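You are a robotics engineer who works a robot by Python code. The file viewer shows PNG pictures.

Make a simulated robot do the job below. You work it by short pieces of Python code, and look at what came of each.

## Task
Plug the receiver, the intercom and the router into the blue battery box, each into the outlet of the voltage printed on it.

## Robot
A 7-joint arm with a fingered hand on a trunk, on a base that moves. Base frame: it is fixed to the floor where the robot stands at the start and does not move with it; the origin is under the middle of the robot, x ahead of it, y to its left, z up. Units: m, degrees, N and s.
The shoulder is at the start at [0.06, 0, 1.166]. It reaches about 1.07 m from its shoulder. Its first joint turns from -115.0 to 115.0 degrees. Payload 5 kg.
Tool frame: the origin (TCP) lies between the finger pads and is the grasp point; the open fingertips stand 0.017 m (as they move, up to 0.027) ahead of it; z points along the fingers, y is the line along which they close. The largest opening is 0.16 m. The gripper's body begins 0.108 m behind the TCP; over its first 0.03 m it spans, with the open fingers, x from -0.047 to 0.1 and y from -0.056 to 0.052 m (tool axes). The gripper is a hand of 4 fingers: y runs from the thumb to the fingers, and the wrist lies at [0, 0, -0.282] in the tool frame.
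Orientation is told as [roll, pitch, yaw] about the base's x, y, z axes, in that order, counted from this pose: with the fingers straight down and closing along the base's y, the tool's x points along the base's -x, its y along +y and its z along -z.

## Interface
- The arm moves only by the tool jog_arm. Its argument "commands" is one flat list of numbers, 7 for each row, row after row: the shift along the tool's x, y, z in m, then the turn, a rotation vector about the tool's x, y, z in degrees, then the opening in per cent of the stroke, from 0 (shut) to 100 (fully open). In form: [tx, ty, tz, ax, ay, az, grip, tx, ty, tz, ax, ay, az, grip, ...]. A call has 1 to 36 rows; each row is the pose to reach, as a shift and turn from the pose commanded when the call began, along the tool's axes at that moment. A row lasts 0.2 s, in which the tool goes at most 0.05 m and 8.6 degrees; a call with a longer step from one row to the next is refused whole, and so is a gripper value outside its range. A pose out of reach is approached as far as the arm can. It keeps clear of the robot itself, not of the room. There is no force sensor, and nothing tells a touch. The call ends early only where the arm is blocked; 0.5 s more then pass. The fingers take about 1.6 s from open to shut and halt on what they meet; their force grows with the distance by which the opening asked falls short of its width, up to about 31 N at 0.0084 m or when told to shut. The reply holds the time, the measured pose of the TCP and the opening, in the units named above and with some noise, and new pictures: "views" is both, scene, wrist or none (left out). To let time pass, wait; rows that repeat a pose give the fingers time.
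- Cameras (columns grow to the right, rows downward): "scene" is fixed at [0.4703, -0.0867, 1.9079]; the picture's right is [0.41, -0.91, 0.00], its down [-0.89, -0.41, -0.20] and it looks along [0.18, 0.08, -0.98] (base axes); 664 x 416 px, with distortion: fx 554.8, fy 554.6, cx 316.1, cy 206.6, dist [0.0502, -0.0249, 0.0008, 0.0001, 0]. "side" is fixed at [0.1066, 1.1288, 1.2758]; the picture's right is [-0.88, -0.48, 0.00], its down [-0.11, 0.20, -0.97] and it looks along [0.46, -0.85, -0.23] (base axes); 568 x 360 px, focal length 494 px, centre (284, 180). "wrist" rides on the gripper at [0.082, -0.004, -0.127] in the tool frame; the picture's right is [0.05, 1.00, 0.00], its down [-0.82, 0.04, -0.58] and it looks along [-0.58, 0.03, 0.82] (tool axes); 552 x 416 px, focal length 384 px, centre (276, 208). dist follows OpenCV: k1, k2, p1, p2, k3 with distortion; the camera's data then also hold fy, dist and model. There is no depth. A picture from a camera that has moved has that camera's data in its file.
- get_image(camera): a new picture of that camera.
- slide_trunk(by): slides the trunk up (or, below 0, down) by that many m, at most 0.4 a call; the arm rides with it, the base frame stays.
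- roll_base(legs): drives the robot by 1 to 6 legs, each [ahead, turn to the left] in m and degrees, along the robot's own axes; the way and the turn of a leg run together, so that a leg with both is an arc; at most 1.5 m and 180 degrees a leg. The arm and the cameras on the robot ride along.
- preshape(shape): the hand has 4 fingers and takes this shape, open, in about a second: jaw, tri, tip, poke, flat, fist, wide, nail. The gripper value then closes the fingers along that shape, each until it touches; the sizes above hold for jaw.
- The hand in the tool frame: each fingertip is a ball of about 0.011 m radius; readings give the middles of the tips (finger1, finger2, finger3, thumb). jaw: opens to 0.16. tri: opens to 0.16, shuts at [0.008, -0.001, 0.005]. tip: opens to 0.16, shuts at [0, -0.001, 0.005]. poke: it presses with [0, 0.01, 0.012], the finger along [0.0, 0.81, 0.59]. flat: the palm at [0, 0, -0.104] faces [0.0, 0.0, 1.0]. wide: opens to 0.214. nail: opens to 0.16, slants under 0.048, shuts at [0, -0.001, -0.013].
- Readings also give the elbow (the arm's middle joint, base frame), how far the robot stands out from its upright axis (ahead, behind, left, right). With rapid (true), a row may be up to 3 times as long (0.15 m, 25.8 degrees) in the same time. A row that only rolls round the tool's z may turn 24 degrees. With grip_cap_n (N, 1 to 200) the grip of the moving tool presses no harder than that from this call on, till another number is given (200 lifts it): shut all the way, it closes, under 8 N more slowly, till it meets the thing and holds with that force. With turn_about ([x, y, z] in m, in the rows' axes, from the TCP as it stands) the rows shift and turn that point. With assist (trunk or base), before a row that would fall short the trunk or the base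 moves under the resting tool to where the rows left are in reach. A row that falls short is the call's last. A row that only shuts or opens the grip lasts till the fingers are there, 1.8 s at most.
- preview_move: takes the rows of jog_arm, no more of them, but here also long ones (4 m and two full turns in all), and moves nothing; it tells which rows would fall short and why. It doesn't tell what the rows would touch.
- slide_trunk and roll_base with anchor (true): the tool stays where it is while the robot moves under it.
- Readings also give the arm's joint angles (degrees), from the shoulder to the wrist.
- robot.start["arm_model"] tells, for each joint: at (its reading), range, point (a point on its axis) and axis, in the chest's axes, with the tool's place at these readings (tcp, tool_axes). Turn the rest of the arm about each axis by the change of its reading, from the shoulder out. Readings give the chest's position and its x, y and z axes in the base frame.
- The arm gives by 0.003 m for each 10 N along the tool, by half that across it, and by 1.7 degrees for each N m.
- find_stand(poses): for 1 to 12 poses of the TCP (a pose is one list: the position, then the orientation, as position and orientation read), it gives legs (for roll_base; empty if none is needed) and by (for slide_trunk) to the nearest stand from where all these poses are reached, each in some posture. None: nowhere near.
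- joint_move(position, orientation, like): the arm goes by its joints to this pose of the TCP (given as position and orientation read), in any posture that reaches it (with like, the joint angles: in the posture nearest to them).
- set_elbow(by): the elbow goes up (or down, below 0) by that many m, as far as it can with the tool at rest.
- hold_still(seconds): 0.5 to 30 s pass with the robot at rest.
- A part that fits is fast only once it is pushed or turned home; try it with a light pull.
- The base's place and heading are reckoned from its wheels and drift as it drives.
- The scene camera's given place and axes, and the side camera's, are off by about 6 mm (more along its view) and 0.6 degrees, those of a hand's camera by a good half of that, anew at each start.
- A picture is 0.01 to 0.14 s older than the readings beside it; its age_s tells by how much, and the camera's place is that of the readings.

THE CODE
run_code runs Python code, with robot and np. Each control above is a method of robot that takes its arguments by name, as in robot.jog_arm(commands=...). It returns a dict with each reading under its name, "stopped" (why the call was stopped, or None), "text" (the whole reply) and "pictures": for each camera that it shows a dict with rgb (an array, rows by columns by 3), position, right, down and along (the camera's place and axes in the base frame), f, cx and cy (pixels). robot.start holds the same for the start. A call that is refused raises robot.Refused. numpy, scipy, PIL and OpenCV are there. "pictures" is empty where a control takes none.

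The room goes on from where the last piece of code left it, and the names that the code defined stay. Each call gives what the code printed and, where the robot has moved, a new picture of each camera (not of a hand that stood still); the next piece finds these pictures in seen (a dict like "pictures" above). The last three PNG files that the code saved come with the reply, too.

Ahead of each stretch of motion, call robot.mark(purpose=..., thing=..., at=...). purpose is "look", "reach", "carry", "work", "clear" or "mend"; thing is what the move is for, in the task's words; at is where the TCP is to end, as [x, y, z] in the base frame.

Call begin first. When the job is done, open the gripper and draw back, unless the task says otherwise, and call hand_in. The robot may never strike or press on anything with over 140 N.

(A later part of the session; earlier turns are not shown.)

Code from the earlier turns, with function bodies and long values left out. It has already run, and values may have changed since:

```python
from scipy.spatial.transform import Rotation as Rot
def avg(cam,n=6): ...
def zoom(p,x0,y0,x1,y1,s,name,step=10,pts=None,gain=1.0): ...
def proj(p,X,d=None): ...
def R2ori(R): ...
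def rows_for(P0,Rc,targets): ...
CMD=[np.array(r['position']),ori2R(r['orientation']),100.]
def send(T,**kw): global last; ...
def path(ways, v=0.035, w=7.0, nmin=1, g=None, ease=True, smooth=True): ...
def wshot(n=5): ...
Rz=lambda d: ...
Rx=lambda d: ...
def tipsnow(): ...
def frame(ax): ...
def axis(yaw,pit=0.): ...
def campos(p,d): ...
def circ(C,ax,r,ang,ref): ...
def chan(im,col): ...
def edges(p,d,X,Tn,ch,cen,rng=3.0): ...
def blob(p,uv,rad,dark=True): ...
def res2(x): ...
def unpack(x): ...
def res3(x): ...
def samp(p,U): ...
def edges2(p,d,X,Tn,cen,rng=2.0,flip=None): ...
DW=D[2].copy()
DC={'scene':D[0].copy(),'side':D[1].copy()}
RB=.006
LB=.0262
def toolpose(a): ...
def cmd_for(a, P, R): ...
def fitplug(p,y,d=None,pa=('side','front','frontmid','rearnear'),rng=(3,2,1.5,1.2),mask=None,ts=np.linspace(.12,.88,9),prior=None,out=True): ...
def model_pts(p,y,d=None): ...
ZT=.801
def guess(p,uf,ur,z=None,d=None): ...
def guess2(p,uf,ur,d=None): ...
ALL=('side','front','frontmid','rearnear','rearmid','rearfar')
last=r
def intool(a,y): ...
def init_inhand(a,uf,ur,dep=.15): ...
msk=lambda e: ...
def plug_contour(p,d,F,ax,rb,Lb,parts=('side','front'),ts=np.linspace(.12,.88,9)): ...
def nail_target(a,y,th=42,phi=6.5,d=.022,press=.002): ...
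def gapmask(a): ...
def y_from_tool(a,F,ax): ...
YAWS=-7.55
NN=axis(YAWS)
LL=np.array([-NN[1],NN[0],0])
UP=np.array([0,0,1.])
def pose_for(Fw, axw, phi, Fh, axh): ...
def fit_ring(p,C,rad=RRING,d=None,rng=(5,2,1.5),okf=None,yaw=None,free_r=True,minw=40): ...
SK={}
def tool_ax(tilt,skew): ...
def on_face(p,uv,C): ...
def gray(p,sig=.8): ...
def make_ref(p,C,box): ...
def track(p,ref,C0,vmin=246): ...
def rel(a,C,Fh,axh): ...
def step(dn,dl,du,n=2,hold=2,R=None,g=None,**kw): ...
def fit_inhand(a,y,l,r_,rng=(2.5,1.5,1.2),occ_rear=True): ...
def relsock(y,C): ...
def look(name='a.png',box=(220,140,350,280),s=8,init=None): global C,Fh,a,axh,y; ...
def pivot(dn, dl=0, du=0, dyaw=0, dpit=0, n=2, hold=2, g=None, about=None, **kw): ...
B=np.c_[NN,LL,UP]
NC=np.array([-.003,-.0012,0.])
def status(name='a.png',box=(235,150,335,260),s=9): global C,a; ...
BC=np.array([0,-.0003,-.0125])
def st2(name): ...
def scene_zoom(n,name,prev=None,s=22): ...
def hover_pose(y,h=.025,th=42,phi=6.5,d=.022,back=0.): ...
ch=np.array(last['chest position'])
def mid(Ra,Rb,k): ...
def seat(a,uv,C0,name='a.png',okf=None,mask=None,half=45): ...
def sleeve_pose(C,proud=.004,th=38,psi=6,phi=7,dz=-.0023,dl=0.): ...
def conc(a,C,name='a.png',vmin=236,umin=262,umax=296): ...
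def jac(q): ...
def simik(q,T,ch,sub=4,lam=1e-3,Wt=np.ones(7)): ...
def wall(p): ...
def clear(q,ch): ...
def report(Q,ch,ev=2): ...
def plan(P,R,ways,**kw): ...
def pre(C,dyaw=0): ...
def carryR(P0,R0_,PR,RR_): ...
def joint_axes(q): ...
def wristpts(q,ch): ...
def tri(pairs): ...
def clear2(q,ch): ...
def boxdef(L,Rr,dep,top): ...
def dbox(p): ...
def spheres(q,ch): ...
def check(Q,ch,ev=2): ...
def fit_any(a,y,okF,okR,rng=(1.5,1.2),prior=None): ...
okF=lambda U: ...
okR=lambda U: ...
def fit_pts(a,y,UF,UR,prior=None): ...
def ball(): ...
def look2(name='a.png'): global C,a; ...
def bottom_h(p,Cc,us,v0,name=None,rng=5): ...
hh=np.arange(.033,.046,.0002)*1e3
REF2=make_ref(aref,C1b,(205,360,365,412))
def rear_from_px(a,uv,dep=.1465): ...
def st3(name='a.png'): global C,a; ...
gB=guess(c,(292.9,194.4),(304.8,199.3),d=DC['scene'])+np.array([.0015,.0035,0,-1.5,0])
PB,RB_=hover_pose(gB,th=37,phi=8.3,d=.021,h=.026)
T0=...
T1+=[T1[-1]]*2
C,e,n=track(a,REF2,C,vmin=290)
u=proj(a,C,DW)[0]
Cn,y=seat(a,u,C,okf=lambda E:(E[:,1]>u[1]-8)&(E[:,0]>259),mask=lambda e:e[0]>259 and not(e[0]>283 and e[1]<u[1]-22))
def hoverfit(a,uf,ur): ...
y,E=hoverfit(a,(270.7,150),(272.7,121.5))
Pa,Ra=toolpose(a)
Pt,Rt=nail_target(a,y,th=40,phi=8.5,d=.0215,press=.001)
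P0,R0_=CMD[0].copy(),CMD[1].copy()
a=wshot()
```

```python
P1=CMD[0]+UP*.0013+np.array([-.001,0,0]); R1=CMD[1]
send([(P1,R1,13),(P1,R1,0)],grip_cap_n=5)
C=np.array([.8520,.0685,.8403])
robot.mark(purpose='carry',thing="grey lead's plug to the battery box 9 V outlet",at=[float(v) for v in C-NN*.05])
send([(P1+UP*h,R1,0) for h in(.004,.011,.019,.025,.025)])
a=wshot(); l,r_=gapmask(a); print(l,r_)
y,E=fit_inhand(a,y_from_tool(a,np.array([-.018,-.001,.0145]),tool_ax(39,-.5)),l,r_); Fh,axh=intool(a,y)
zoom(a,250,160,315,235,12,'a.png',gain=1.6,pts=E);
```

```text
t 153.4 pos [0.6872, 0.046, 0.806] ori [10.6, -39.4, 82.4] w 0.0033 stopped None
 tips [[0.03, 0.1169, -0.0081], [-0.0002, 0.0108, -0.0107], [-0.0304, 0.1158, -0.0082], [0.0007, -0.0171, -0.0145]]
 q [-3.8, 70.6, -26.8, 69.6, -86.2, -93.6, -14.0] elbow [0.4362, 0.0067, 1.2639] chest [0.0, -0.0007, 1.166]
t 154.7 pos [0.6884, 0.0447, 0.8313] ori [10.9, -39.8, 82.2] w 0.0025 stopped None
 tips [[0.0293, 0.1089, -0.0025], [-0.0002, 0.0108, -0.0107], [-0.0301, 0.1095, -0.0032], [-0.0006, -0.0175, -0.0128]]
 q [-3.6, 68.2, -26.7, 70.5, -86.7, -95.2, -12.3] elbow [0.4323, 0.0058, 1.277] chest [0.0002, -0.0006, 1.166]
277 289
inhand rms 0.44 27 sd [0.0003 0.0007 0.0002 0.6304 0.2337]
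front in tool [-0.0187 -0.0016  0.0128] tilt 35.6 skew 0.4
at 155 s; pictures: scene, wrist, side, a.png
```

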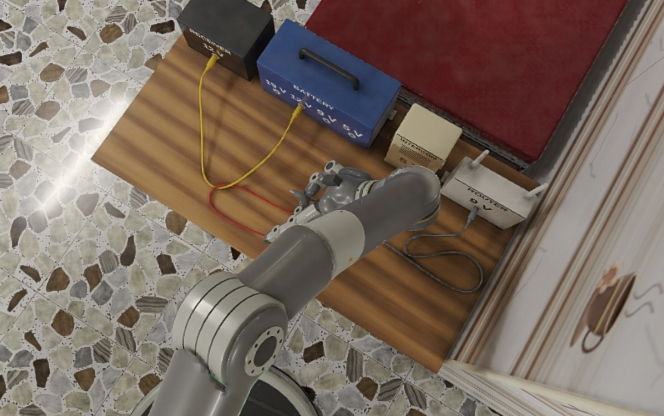

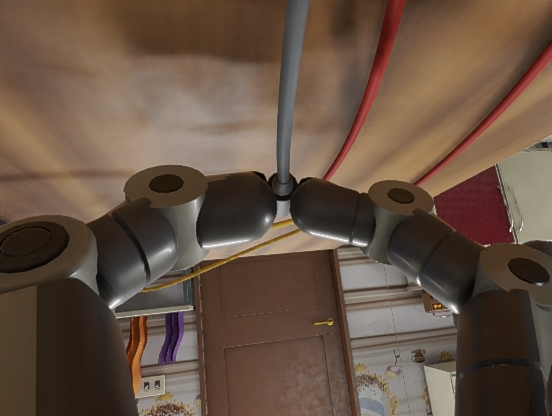

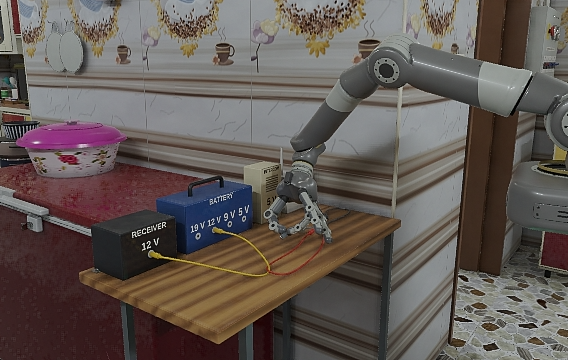

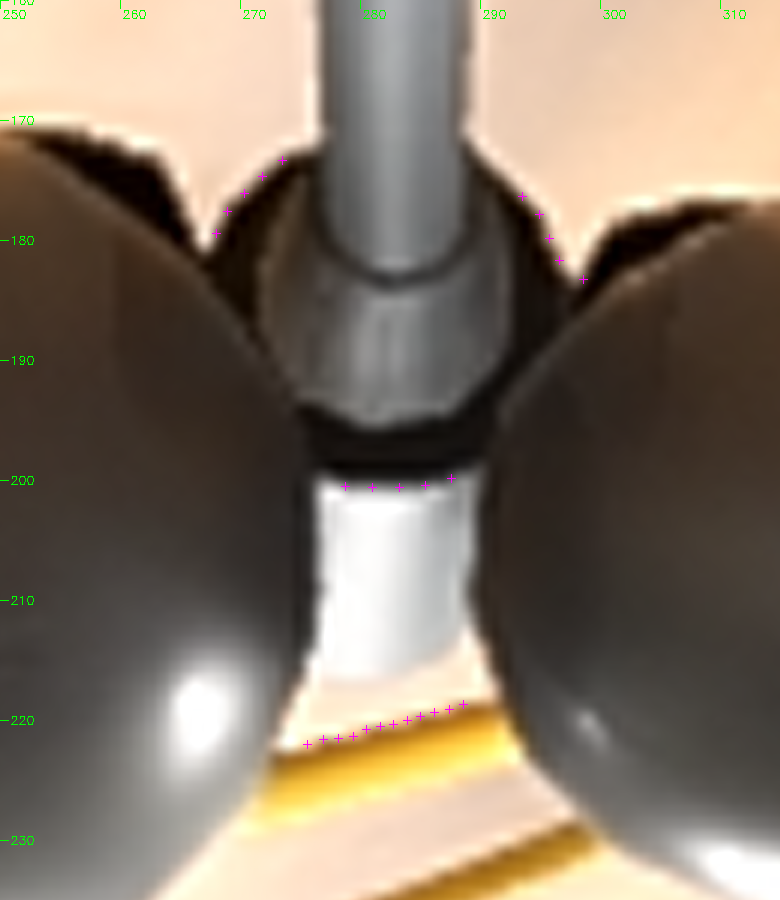

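```python
y,E=fit_inhand(a,init_inhand(a,(279.5,203.5),(282.3,185.7),dep=.148),l,r_,rng=(1.2,1.0)); Fh,axh=intool(a,y)
Pg,Rg=pose_for(C-NN*.026-UP*.006,axis(YAWS+3),7,Fh,axh); print(Pg,R2ori(Rg))
P0,R0_=CMD[0].copy(),CMD[1].copy()
T2=plan(P0,R0_,[(np.array([.718,.05,.868]),mid(R0_,Rg,.35)),(np.array([.772,.068,.868]),mid(R0_,Rg,.9)),(Pg,Rg)],v=.02,w=6); T2+=[T2[-1]]*2
Q2=simik(last['joint angles'],T2,ch,sub=2); check(Q2,ch,3)
for P,R,g in T2[::2]: print(P.round(3),(P+R@np.array([.03,.11,-.003])).round(3))
print(robot.preview_move(commands=rows_for(CMD[0],CMD[1],T2))['text'])
c,_=avg('scene',4); s_,_=avg('side',4)
for uc,us in(((290,128),(232,235)),((277,147),(245,243)),((258,167),(256,255))): print('yellow cord',tri([(c,uc,DC['scene']),(s_,us,DC['side'])]).round(3))
```

```text
inhand rms 0.28 26 sd [0.0002 0.0007 0.0002 0.4692 0.2059]
front in tool [-0.0187 -0.0008  0.0164] tilt 40.1 skew -1.2
[0.8015 0.0751 0.835 ] [  9.0955 -39.5764 -11.5405]
0 [ -4.  67. -27.  73. -86. -93. -12.] box 0.066 thumb bat wall 0.177 wr table 0.021 f1c
3 [ -7.  60. -29.  85. -81. -83. -10.] box 0.062 thumb bat wall 0.176 wr table 0.047 f1c
6 [-11.  55. -30.  94. -74. -70.  -9.] box 0.064 thumb bat wall 0.195 wr table 0.054 f1c
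9 [-17.  52. -31. 102. -65. -57.  -9.] box 0.070 thumb bat wall 0.231 wr table 0.054 f1c
12 [-23.  51. -31. 105. -55. -42.  -8.] box 0.076 thumb2 bat wall 0.280 wr2 table 0.053 f1c
15 [-29.  53. -32. 103. -47. -27.  -4.] box 0.054 f3c bat wall 0.336 wr2 table 0.047 f1c
18 [-31.  58. -31.  97. -43. -21.  -2.] box 0.023 f3c bat wall 0.361 thumb table 0.020 f1c
19 [-31.  58. -31.  97. -43. -21.  -2.] box 0.023 f3c bat wall 0.361 thumb table 0.020 f1c
[0.69  0.046 0.834] [0.578 0.029 0.833]
[0.701 0.047 0.852] [0.587 0.053 0.851]
[0.711 0.049 0.865] [0.601 0.077 0.864]
[0.722 0.051 0.868] [0.62  0.101 0.866]
[0.733 0.054 0.868] [0.642 0.124 0.866]
[0.743 0.058 0.868] [0.669 0.144 0.866]
[0.755 0.063 0.868] [0.7   0.162 0.865]
[0.77  0.068 0.868] [0.736 0.176 0.865]
[0.794 0.073 0.844] [0.777 0.186 0.841]
[0.802 0.075 0.835] [0.788 0.188 0.832]
every row is in reach
fingertips at the last pose, as now bent (base frame): [[0.788, 0.187, 0.833], [0.796, 0.085, 0.846], [0.834, 0.177, 0.871], [0.792, 0.057, 0.844]]
yellow cord [0.805 0.124 0.834]
yellow cord [0.76  0.133 0.823]
yellow cord [0.711 0.155 0.807]
at 155 s; pictures: scene, wrist, side
```

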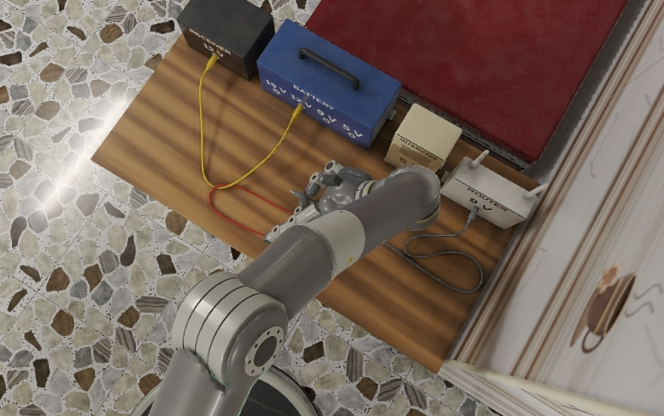

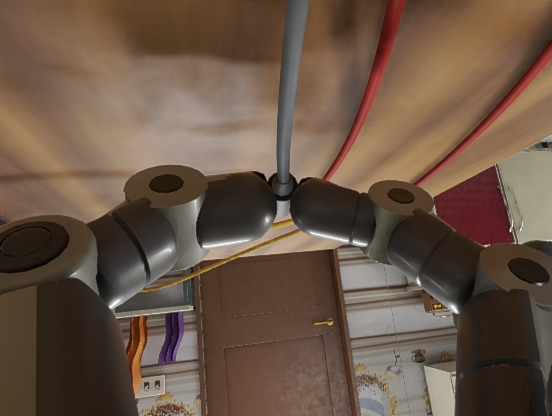

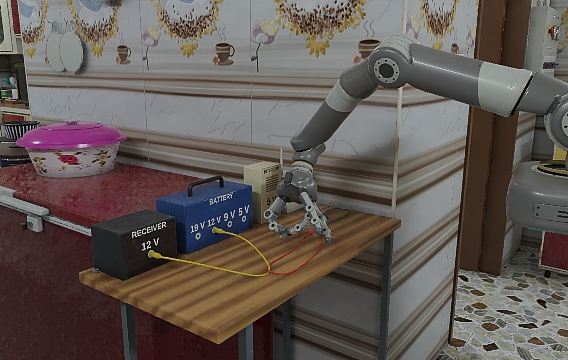

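```python
send(T2,grip_cap_n=7)
a=wshot(8); zoom(a,220,160,340,280,8,'a.png',gain=1.5,pts=proj(a,np.array([C]),DW));
```

```text
t 159.2 pos [0.8002, 0.0746, 0.836] ori [9.0, -39.6, -11.7] w 0.0025 stopped None
 tips [[0.0301, 0.1046, -0.001], [-0.0002, 0.0108, -0.0107], [-0.0306, 0.1046, -0.0013], [-0.0006, -0.0175, -0.0128]]
 q [-30.7, 58.0, -31.6, 97.5, -43.1, -21.1, -2.1] elbow [0.3681, 0.1586, 1.3428] chest [0.0001, -0.0005, 1.1656]
at 159 s; pictures: scene, wrist, side, a.png
```

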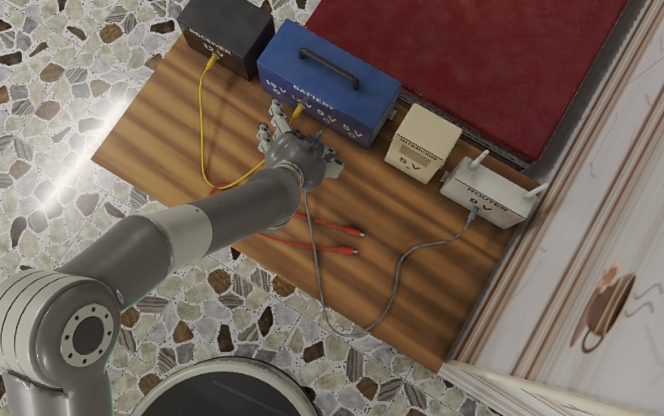

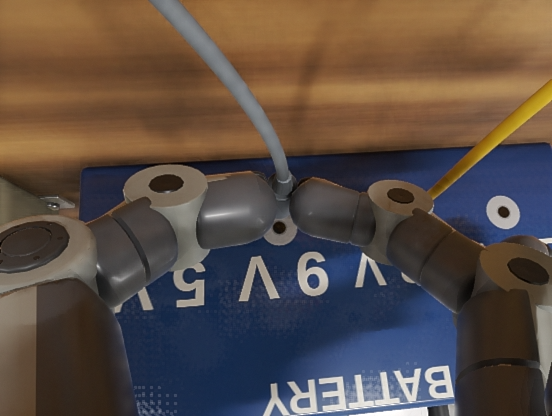

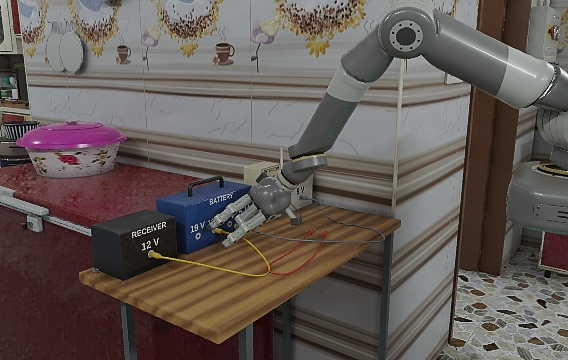

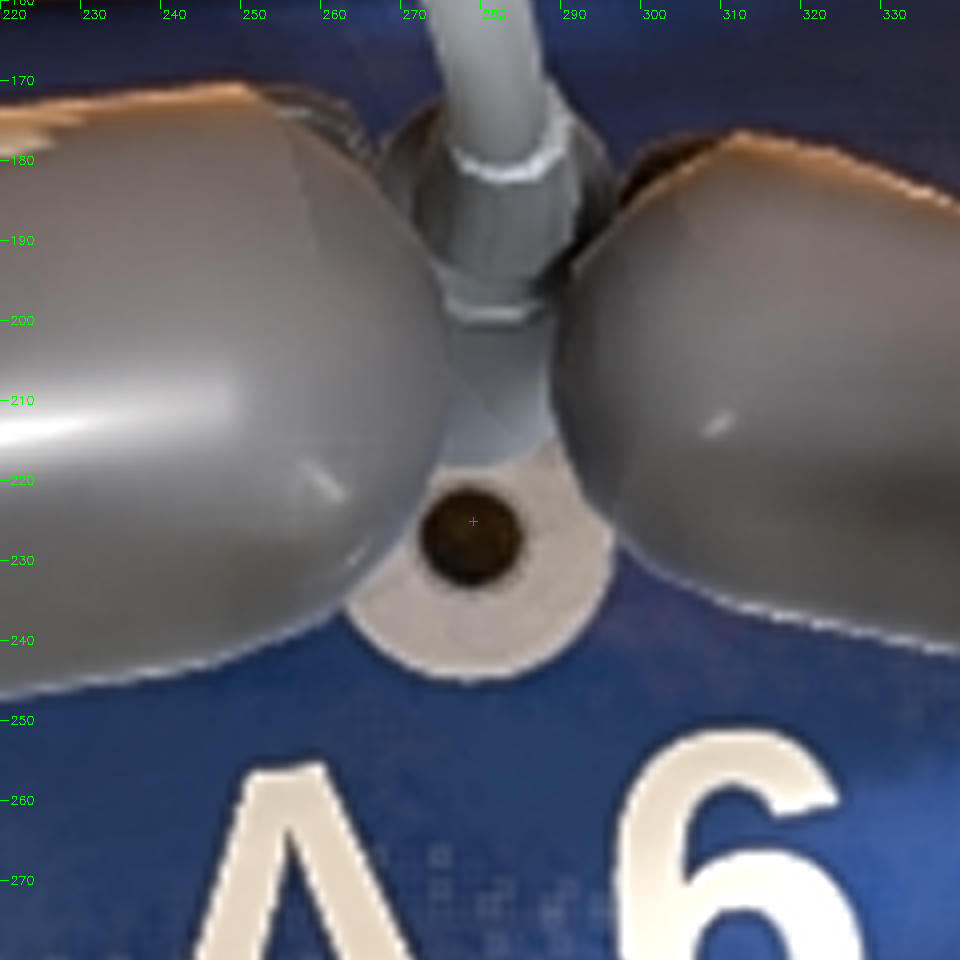

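```python
l,r_=gapmask(a); print(l,r_); l,r_=276,289
y,E=fit_inhand(a,init_inhand(a,(279.3,205),(282,185.5),dep=.148),l,r_,rng=(1.2,1.0)); Fh,axh=intool(a,y)
C1,rr,u,E1=fit_ring(a,on_face(a,(278.8,227),C),rad=.0031,rng=(1.5,1.2),minw=15); print(C1,rr,u,len(E1))
C2,rr2,u2,E2=fit_ring(a,C1,rng=(2,1.2),minw=15,okf=lambda E:E[:,1]>231); print(C2,rr2,u2,len(E2))
C19,r19,u19,E3=fit_ring(a,on_face(a,(503.5,211.5),C),rng=(2,1.2),minw=15); print('b19',((C19-C1)@B*1e3).round(1),r19)
p2=bottom_h(a,C1,[-.045,.02,.05],0); print([(round(h,1),int(x[0])) for h,x in list(zip(hh,p2))[20:36]])
C=C1; REF=make_ref(a,C,(228,250,345,304)); relsock(y,C); rel(a,C,Fh,axh)
zoom(a,250,160,315,250,11,'a.png',gain=1.6,pts=np.vstack([E,E1,E2]));
```

```text
268 289
inhand rms 0.3 29 sd [0.0008 0.0002 0.0002 0.5397 0.2379]
front in tool [-0.0196 -0.0016  0.0161] tilt 37.6 skew 0.9
[0.852  0.0683 0.8414] 0.0032117565187180404 [278.8114 227.2214] 45
[0.852  0.0682 0.8412] 0.009312894782072378 [278.6772 226.9445] 17
b19 [  0.  121.3   0.2] 0.009257542470335287
[(np.float64(37.0), 25), (np.float64(37.2), 22), (np.float64(37.4), 19), (np.float64(37.6), 16), (np.float64(37.8), 14), (np.float64(38.0), 14), (np.float64(38.2), 17), (np.float64(38.4), 22), (np.float64(38.6), 31), (np.float64(38.8), 42), (np.float64(39.0), 53), (np.float64(39.2), 61), (np.float64(39.4), 65), (np.float64(39.6), 66), (np.float64(39.8), 67), (np.float64(40.0), 67)]
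plug front [-26.6  -1.7  -4.4] pin ball [-20.1  -1.7  -4.2] rear [-52.8  -2.   -5.4] yaw,pitch 0.6 2.2
front [-26.6  -1.7  -4.4] pin ball [-20.11  -1.65  -4.15] yaw,pitch [0.6 2.2] finger3 [-32. 101.  29.]
at 159 s; pictures: a.png
```

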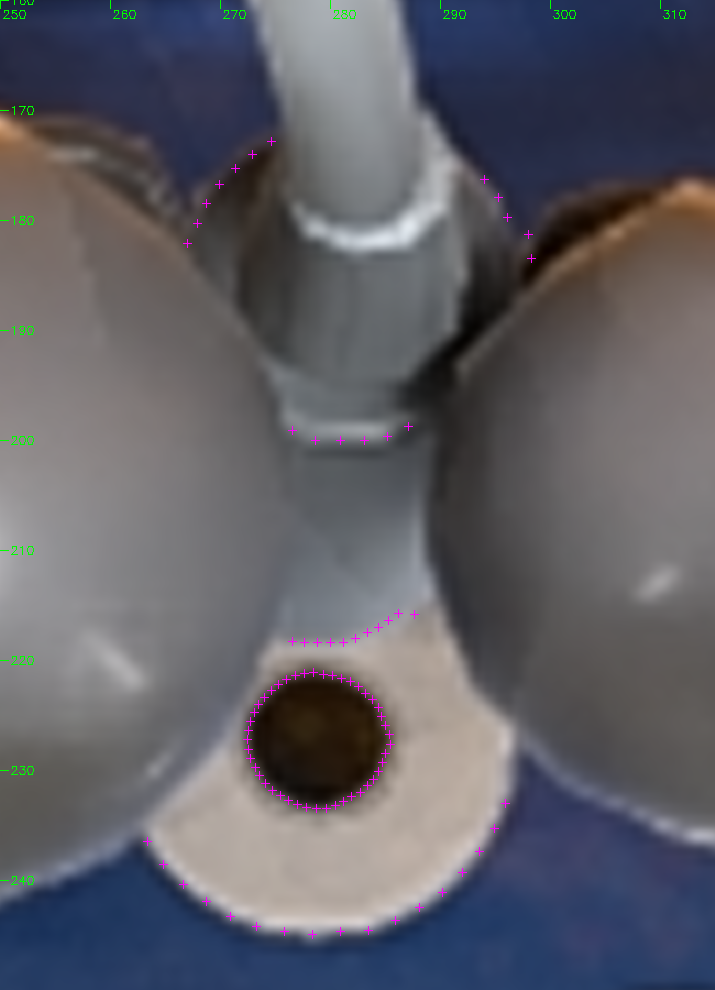

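```python
axw=axis(YAWS+3,1.5)
Pg,Rg=cmd_for(a,*pose_for(C-NN*.0055-axw*.0067,axw,7,Fh,axh)); print(((Pg-CMD[0])@B*1e3).round(1),R2ori(Rg))
robot.mark(purpose='work',thing="grey plug into the battery box 9 V outlet",at=[float(v) for v in Pg+NN*.012])
T=path([(Pg,Rg)],v=.008,w=3); T+=[T[-1]]*2; send(T)
def look3(name='a.png',lr=(276,289),box=(250,160,315,250)):
    global C,a,y,Fh,axh
    a=wshot(8); C,e,n=track(a,REF,C,vmin=240); print('track',C,round(e,1),n); rel(a,C,Fh,axh)
    y,E=fit_inhand(a,y_from_tool(a,Fh,axh),*lr,rng=(1.5,1.2,1)); F2,ax2=intool(a,y); relsock(y,C); Pa,Ra=toolpose(a); print('nails',((Pa+Ra@NC-C)@B*1e3).round(1),'lag',((CMD[0]-Pa)@B*1e3).round(1))
    zoom(a,*box,11,name,gain=1.6,step=5,pts=np.vstack([E,proj(a,np.array([C]),DW)])); return F2,ax2
F2,ax2=look3()
```

```text
[14.4  0.3  4.5] [  9.071  -38.8827  -9.0987]
t 160.3 pos [0.816, 0.0721, 0.8403] ori [9.1, -38.9, -9.3] w 0.0025 stopped None
 tips [[0.03, 0.1088, -0.0027], [-0.0002, 0.0108, -0.0107], [-0.0303, 0.1097, -0.0029], [-0.0006, -0.0175, -0.0128]]
 q [-25.6, 57.1, -27.0, 94.1, -52.4, -19.2, 0.5] elbow [0.3742, 0.1318, 1.3453] chest [0.0002, -0.0006, 1.1656]
track [0.8516 0.0672 0.8414] 13.1 5948
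front [-11.1  -0.   -0.3] pin ball [-4.57  0.3  -0.08] yaw,pitch [3.  1.5] finger3 [-22. 107.  35.]
inhand rms 0.32 29 sd [0.0008 0.0002 0.0002 0.3788 0.2431]
front in tool [-0.0199 -0.0012  0.0164] tilt 37.3 skew 0.0
plug front [-10.7   0.4  -0.2] pin ball [-4.2  0.8  0. ] rear [-36.8  -1.4  -1.1] yaw,pitch 3.8 2.0
nails [-34.   -1.5   1.8] lag [ 0.2  1.8 -1.9]
at 160 s; pictures: scene, wrist, side, a.png
```

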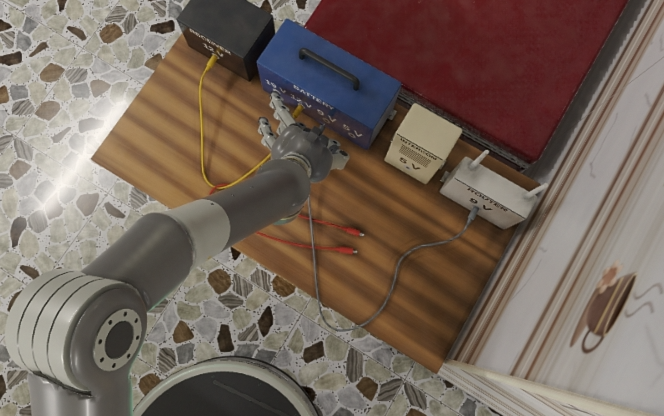

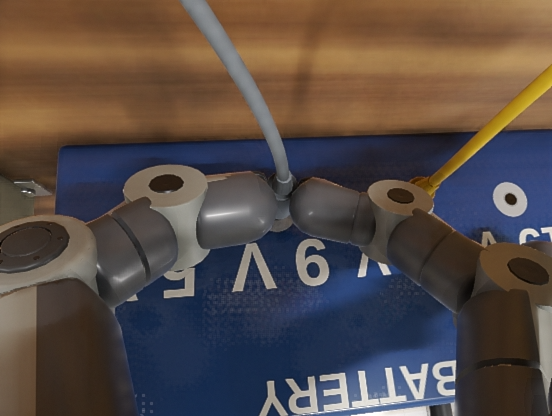

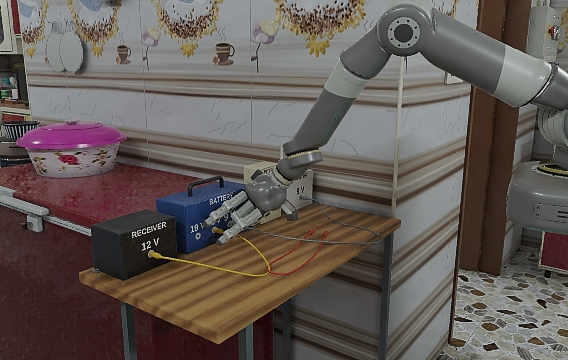

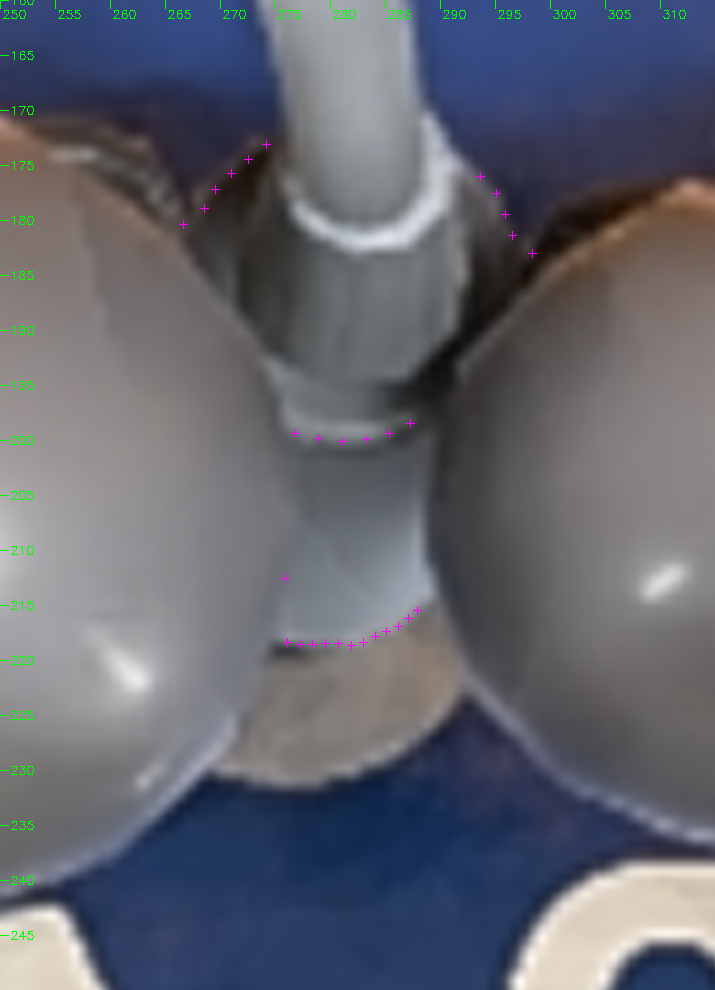

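```python
P0=CMD[0].copy(); R1=CMD[1]; d=(-LL*.3+UP*.1)*1e-3
send([(P0+d+NN*k*1e-3,R1,0) for k in(1.2,3.5,5.8,5.8,5.8)])
F2,ax2=look3()
```

```text
t 161.4 pos [0.8218, 0.0716, 0.8409] ori [9.1, -38.9, -9.3] w 0.0022 stopped None
 tips [[0.03, 0.1088, -0.0027], [-0.0002, 0.0108, -0.0107], [-0.0303, 0.1097, -0.0029], [-0.0006, -0.0175, -0.0128]]
 q [-24.5, 57.3, -26.0, 92.8, -54.5, -18.3, 1.4] elbow [0.3807, 0.1287, 1.3459] chest [0.0001, -0.0006, 1.1656]
track [0.8515 0.067  0.8411] 13.9 5740
front [-5.6 -0.2 -0.4] pin ball [ 0.91  0.11 -0.24] yaw,pitch [3.  1.5] finger3 [-17. 107.  35.]
inhand rms 0.4 31 sd [0.0009 0.0001 0.0002 0.3609 0.2485]
front in tool [-0.0194 -0.0016  0.0166] tilt 38.2 skew 0.8
plug front [-5.4 -0.2 -0.9] pin ball [ 1.1  0.2 -0.8] rear [-31.5  -1.6  -1.3] yaw,pitch 3.1 0.9
nails [-28.5  -1.8   1.6] lag [ 0.6  2.  -1.3]
at 161 s; pictures: scene, wrist, side, a.png
```

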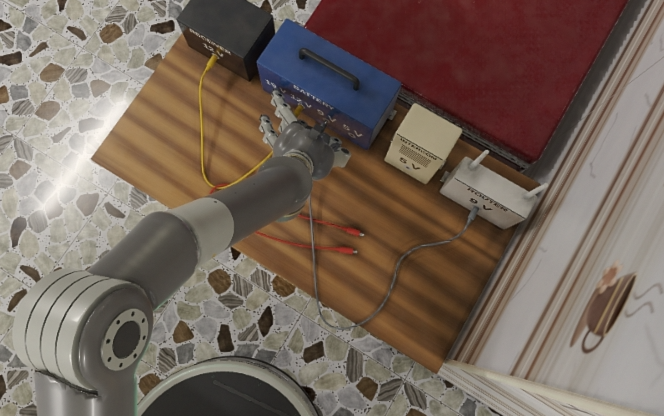

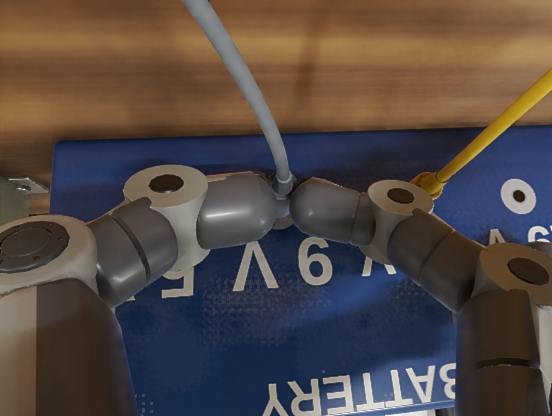

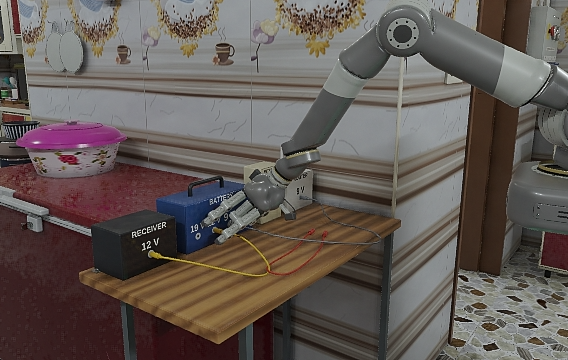

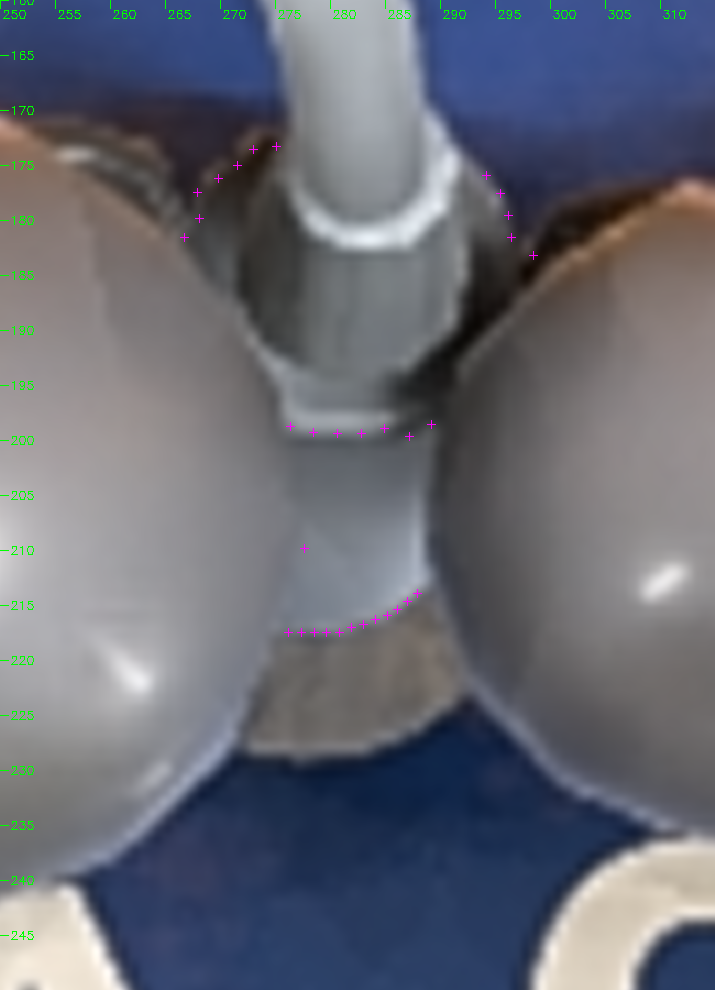

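```python
P0=CMD[0].copy(); R1=CMD[1].copy(); pv=np.array([-.001,-.001,.001]); Fn=P0+R1@pv
R2=Rz(.8)@R1@Rot.from_rotvec([0,np.radians(4.5),0]).as_matrix()
print('tilt',R2ori(R1),R2ori(R2))
if R2ori(R2)[1]>R2ori(R1)[1]: R2=Rz(.8)@R1@Rot.from_rotvec([0,-np.radians(4.5),0]).as_matrix()
Pn=Fn-R2@pv+(LL*.7+UP*.4)*1e-3
send([(Pn+NN*.0005,R2,0),(Pn+NN*.0008,R2,0)])
send([(Pn+NN*k*1e-3,R2,0) for k in(.81,.82,2.2,3.6,5,5,5)],grip_cap_n=18)
F2,ax2=look3()
```

```text
tilt [  9.071  -38.8827  -9.0987] [  8.5575 -34.4357  -7.4394]
t 162.4 pos [0.8221, 0.0724, 0.8408] ori [9.5, -43.7, -9.1] w 0.0022 stopped None
 tips [[0.0301, 0.1074, -0.0022], [-0.0002, 0.0108, -0.0107], [-0.0309, 0.1081, -0.0017], [-0.0001, -0.0153, -0.0137]]
 q [-31.6, 61.0, -35.0, 95.6, -36.1, -27.0, -5.5] elbow [0.3745, 0.1665, 1.3267] chest [0.0, -0.001, 1.1657]
t 164.1 pos [0.8247, 0.0727, 0.8402] ori [9.5, -43.5, -9.2] w 0.0015 stopped None
 tips [[0.0296, 0.0937, 0.0039], [-0.0002, 0.0108, -0.0107], [-0.0297, 0.0949, 0.0057], [-0.0001, -0.0153, -0.0137]]
 q [-31.3, 61.1, -34.6, 95.1, -36.8, -26.5, -5.3] elbow [0.3724, 0.1698, 1.3251] chest [-0.0003, -0.0006, 1.1657]
track [0.8525 0.067  0.8413] 15.9 5008
front [-2.   0.6  2.2] pin ball [4.47 0.93 2.85] yaw,pitch [3.3 6.1] finger3 [-10.  94.  28.]
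inhand rms 0.29 31 sd [0.0009 0.0001 0.0001 0.3791 0.2164]
front in tool [-0.0157 -0.0019  0.0086] tilt 34.9 skew 1.3
plug front [-9.8 -0.8  4.8] pin ball [-3.4 -0.5  5.8] rear [-35.7  -1.9   0.8] yaw,pitch 2.5 8.8
nails [-25.   -1.1   2.3] lag [ 0.9  1.9 -1.8]
at 164 s; pictures: scene, wrist, side, a.png
```

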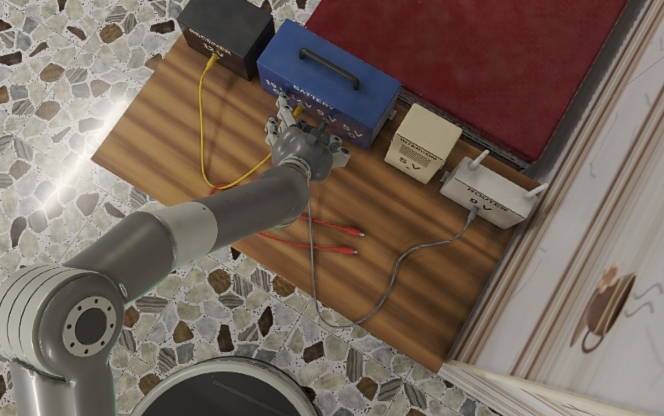

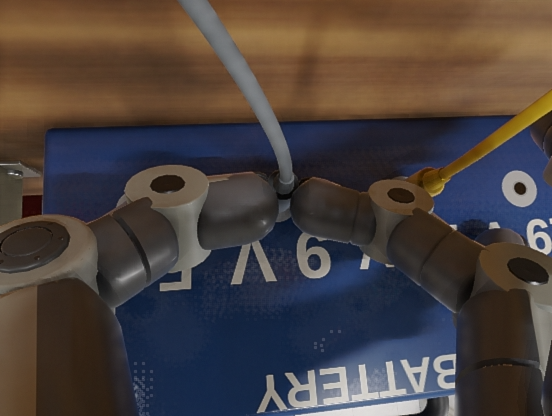

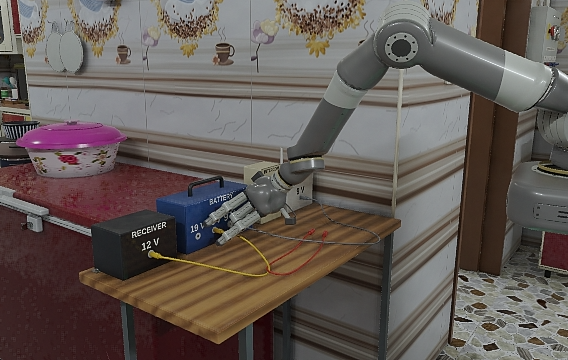

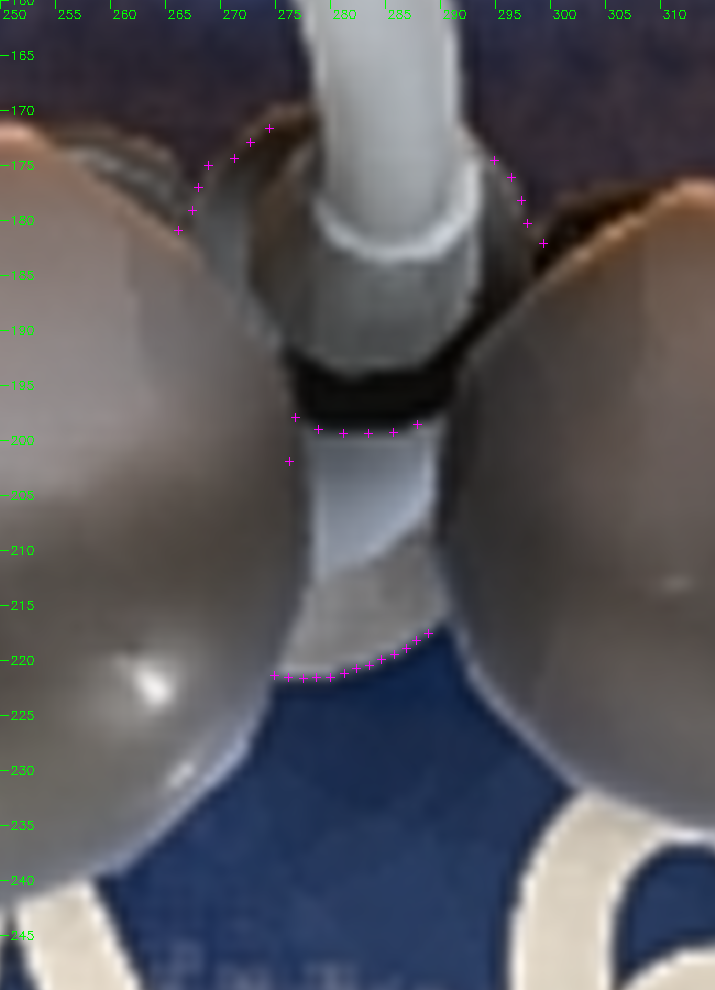

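```python
Pa,Ra=toolpose(a); lag=CMD[0]-Pa
P1=CMD[0]-NN*.001; R1=CMD[1].copy()
Pg,Rg=sleeve_pose(C,proud=.0045,th=45,psi=8.7,phi=12.5,dz=-.0025); Rg=Rg@Ra.T@CMD[1]; Pg=Pg+LL*.0012-UP*.0013
T=[(P1,R1,0),(P1,R1,11)]+[(P1+(Pg-P1)*k,mid(R1,Rg,k),11) for k in(.25,.6,.9,1,1,1)]
check(simik(last['joint angles'],T,ch,sub=2),ch,3)
send(T)
def openlook(name='a.png'):
    global a,C
    a=wshot(8); C,e,n=track(a,REF,C); Pa,Ra=toolpose(a); print('track',C,round(e,1),'pads rel socket',((Pa+Ra@BC-C)@B*1e3).round(1),'lag',((CMD[0]-Pa)@B*1e3).round(1))
    zoom(a,235,170,335,280,9,name,gain=1.7,step=5,pts=proj(a,np.array([C,C-NN*(LB+.004)]),DW))
openlook()
```

```text
0 [-31.  61. -34.  95. -37. -27.  -5.] box 0.006 f3c bat wall 0.352 wr2 table 0.023 f1c
3 [-30.  62. -34.  96. -31. -34.  -7.] box 0.013 f3c bat wall 0.332 wr2 table 0.022 f1c
6 [-29.  63. -34.  97. -29. -39.  -7.] box 0.018 f3c bat wall 0.318 wr2 table 0.021 thumb2
7 [-29.  63. -34.  97. -29. -39.  -7.] box 0.018 f3c bat wall 0.318 wr2 table 0.021 thumb2
t 166.8 pos [0.8222, 0.0742, 0.8292] ori [17.6, -45.3, -11.5] w 0.0178 stopped None
 tips [[0.0301, 0.1244, -0.0152], [0.0008, 0.0188, -0.0122], [-0.0295, 0.1208, -0.012], [0.0002, -0.0212, -0.0137]]
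 q [-29.0, 63.1, -34.4, 96.6, -28.8, -39.0, -6.5] elbow [0.3855, 0.1535, 1.3119] chest [0.0001, -0.0006, 1.1663]
track [0.8532 0.0677 0.8401] 9.7 pads rel socket [-39.4  -0.9  -2. ] lag [-1.1  1.3 -0.6]
at 167 s; pictures: scene, wrist, side, a.png
```

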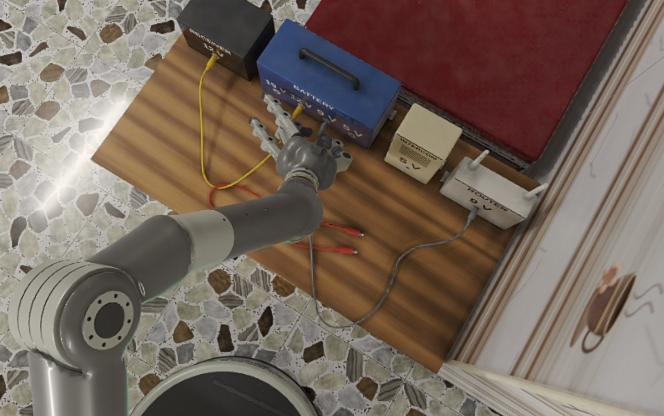

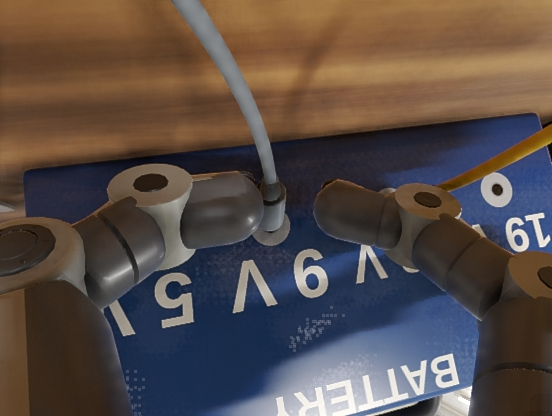

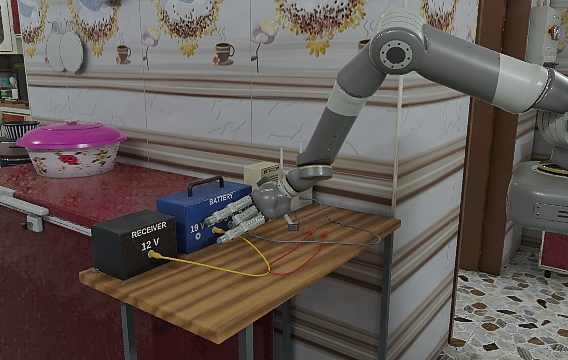

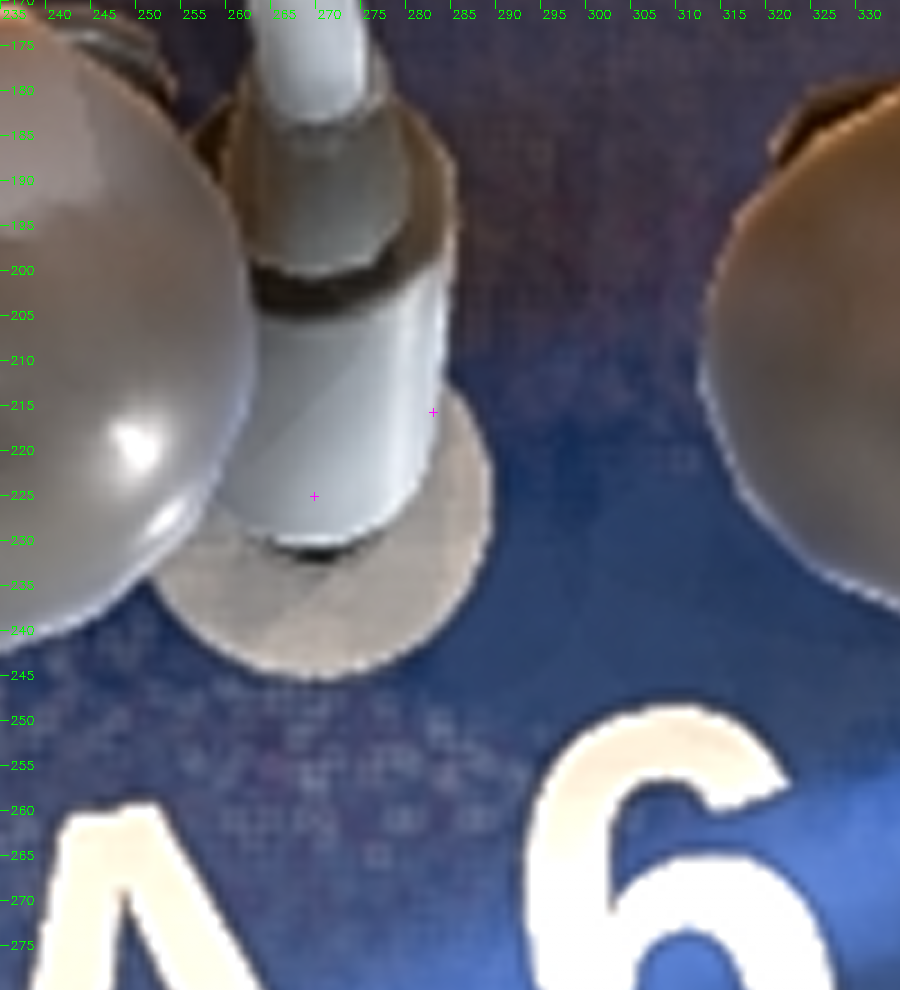

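```python
y=init_inhand(a,(269.7,217.3),(270.3,190.3),dep=.148); y,E=fitplug(a,y,pa=ALL,rng=(1.5,1.2),mask=lambda e:e[0]>264 and not(e[0]<279 and e[1]<185)); relsock(y,C); F3,ax3=intool(a,y)
zoom(a,240,165,310,250,12,'a.png',gain=1.7,step=5,pts=E)
Pa,Ra=toolpose(a); print('nails',((Pa+Ra@NC-C)@B*1e3).round(1))
c,_=avg('scene',10); zoom(c,300,105,345,150,20,'b.png',step=5,gain=1.6,pts=proj(c,np.array([C,y[:3],y[:3]-axis(*y[3:])*LB]),DC['scene']));
```

```text
plug [ 0.846   0.0677  0.8377 -0.9485 16.1183] rms px 0.15 sd [0.002  0.0002 0.0001 0.288  0.3472]
plug front [-7.2 -0.9 -2.4] pin ball [-1.  -0.2 -0.6] rear [-32.2  -3.8  -9.7] yaw,pitch 6.6 16.1
front in tool [-0.0222 -0.0053  0.0102] tilt 30.5 skew -1.2
nails [-28.4   1.3  -8.4]
at 167 s; pictures: a.png, b.png
```

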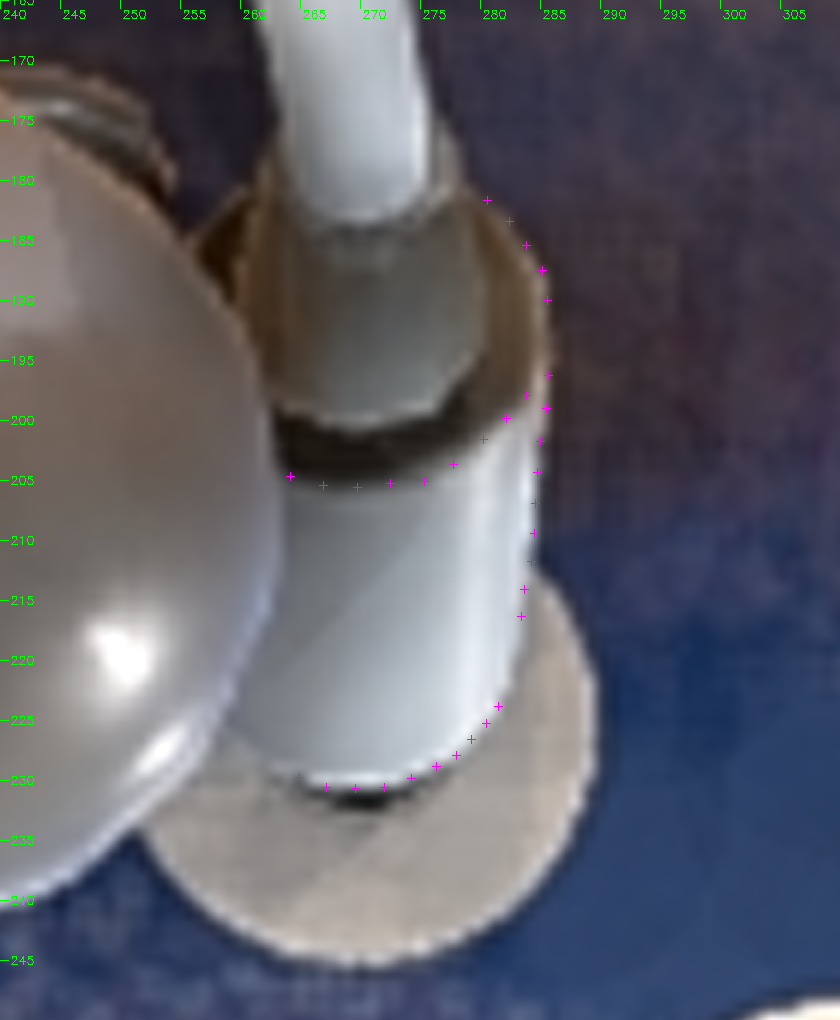

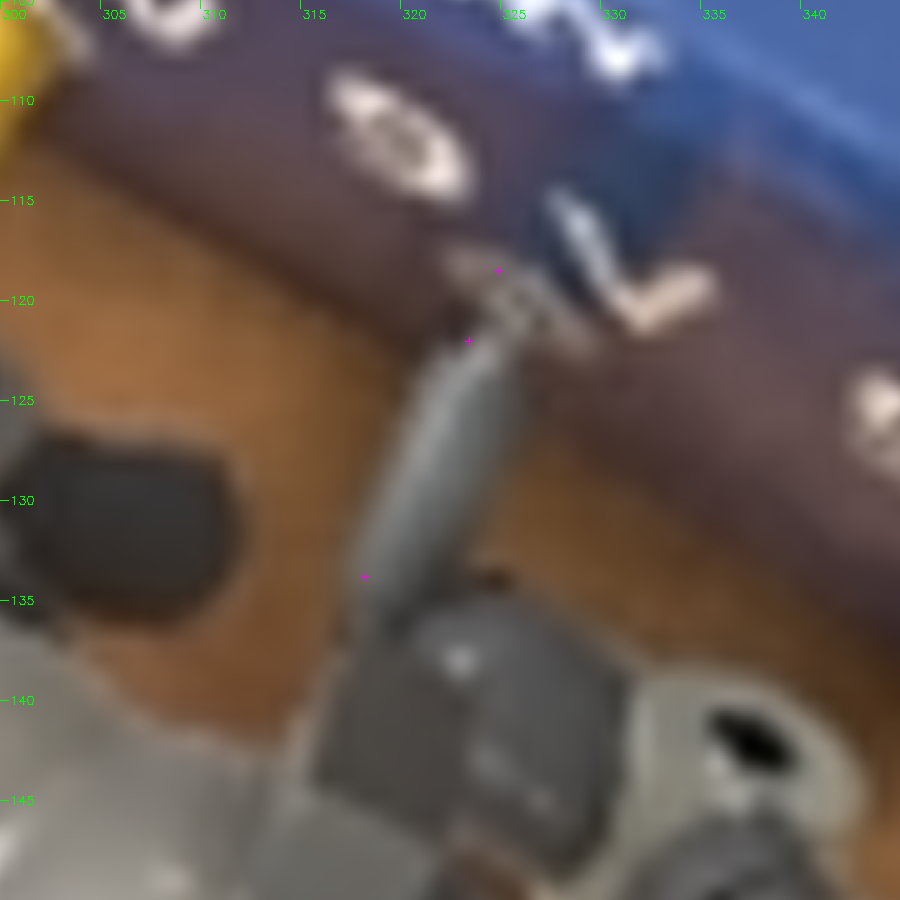

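```python
robot.mark(purpose='mend',thing="grey plug sagging in the 9 V outlet: grip it again and push it in straight",at=[float(v) for v in CMD[0]+NN*.003+UP*.009])
P1=CMD[0].copy(); R1=CMD[1].copy()
send([(P1,R1,0),(P1,R1,0)],grip_cap_n=5)
openlook(); zoom(a,250,160,315,250,11,'a.png',gain=1.7,step=5,pts=proj(a,C,DW));
```

```text
t 168.5 pos [0.8221, 0.0741, 0.8293] ori [17.6, -45.3, -11.5] w 0.0024 stopped None
 tips [[0.0298, 0.1089, -0.0036], [-0.0003, 0.011, -0.0113], [-0.0308, 0.1099, -0.003], [0.0004, -0.0164, -0.0134]]
 q [-29.1, 63.1, -34.4, 96.6, -28.8, -39.0, -6.5] elbow [0.3855, 0.1535, 1.3119] chest [0.0001, -0.0006, 1.1663]
track [0.8533 0.0676 0.8401] 9.8 pads rel socket [-39.5  -0.9  -1.9] lag [-1.   1.3 -0.7]
at 169 s; pictures: scene, wrist, side, a.png
```

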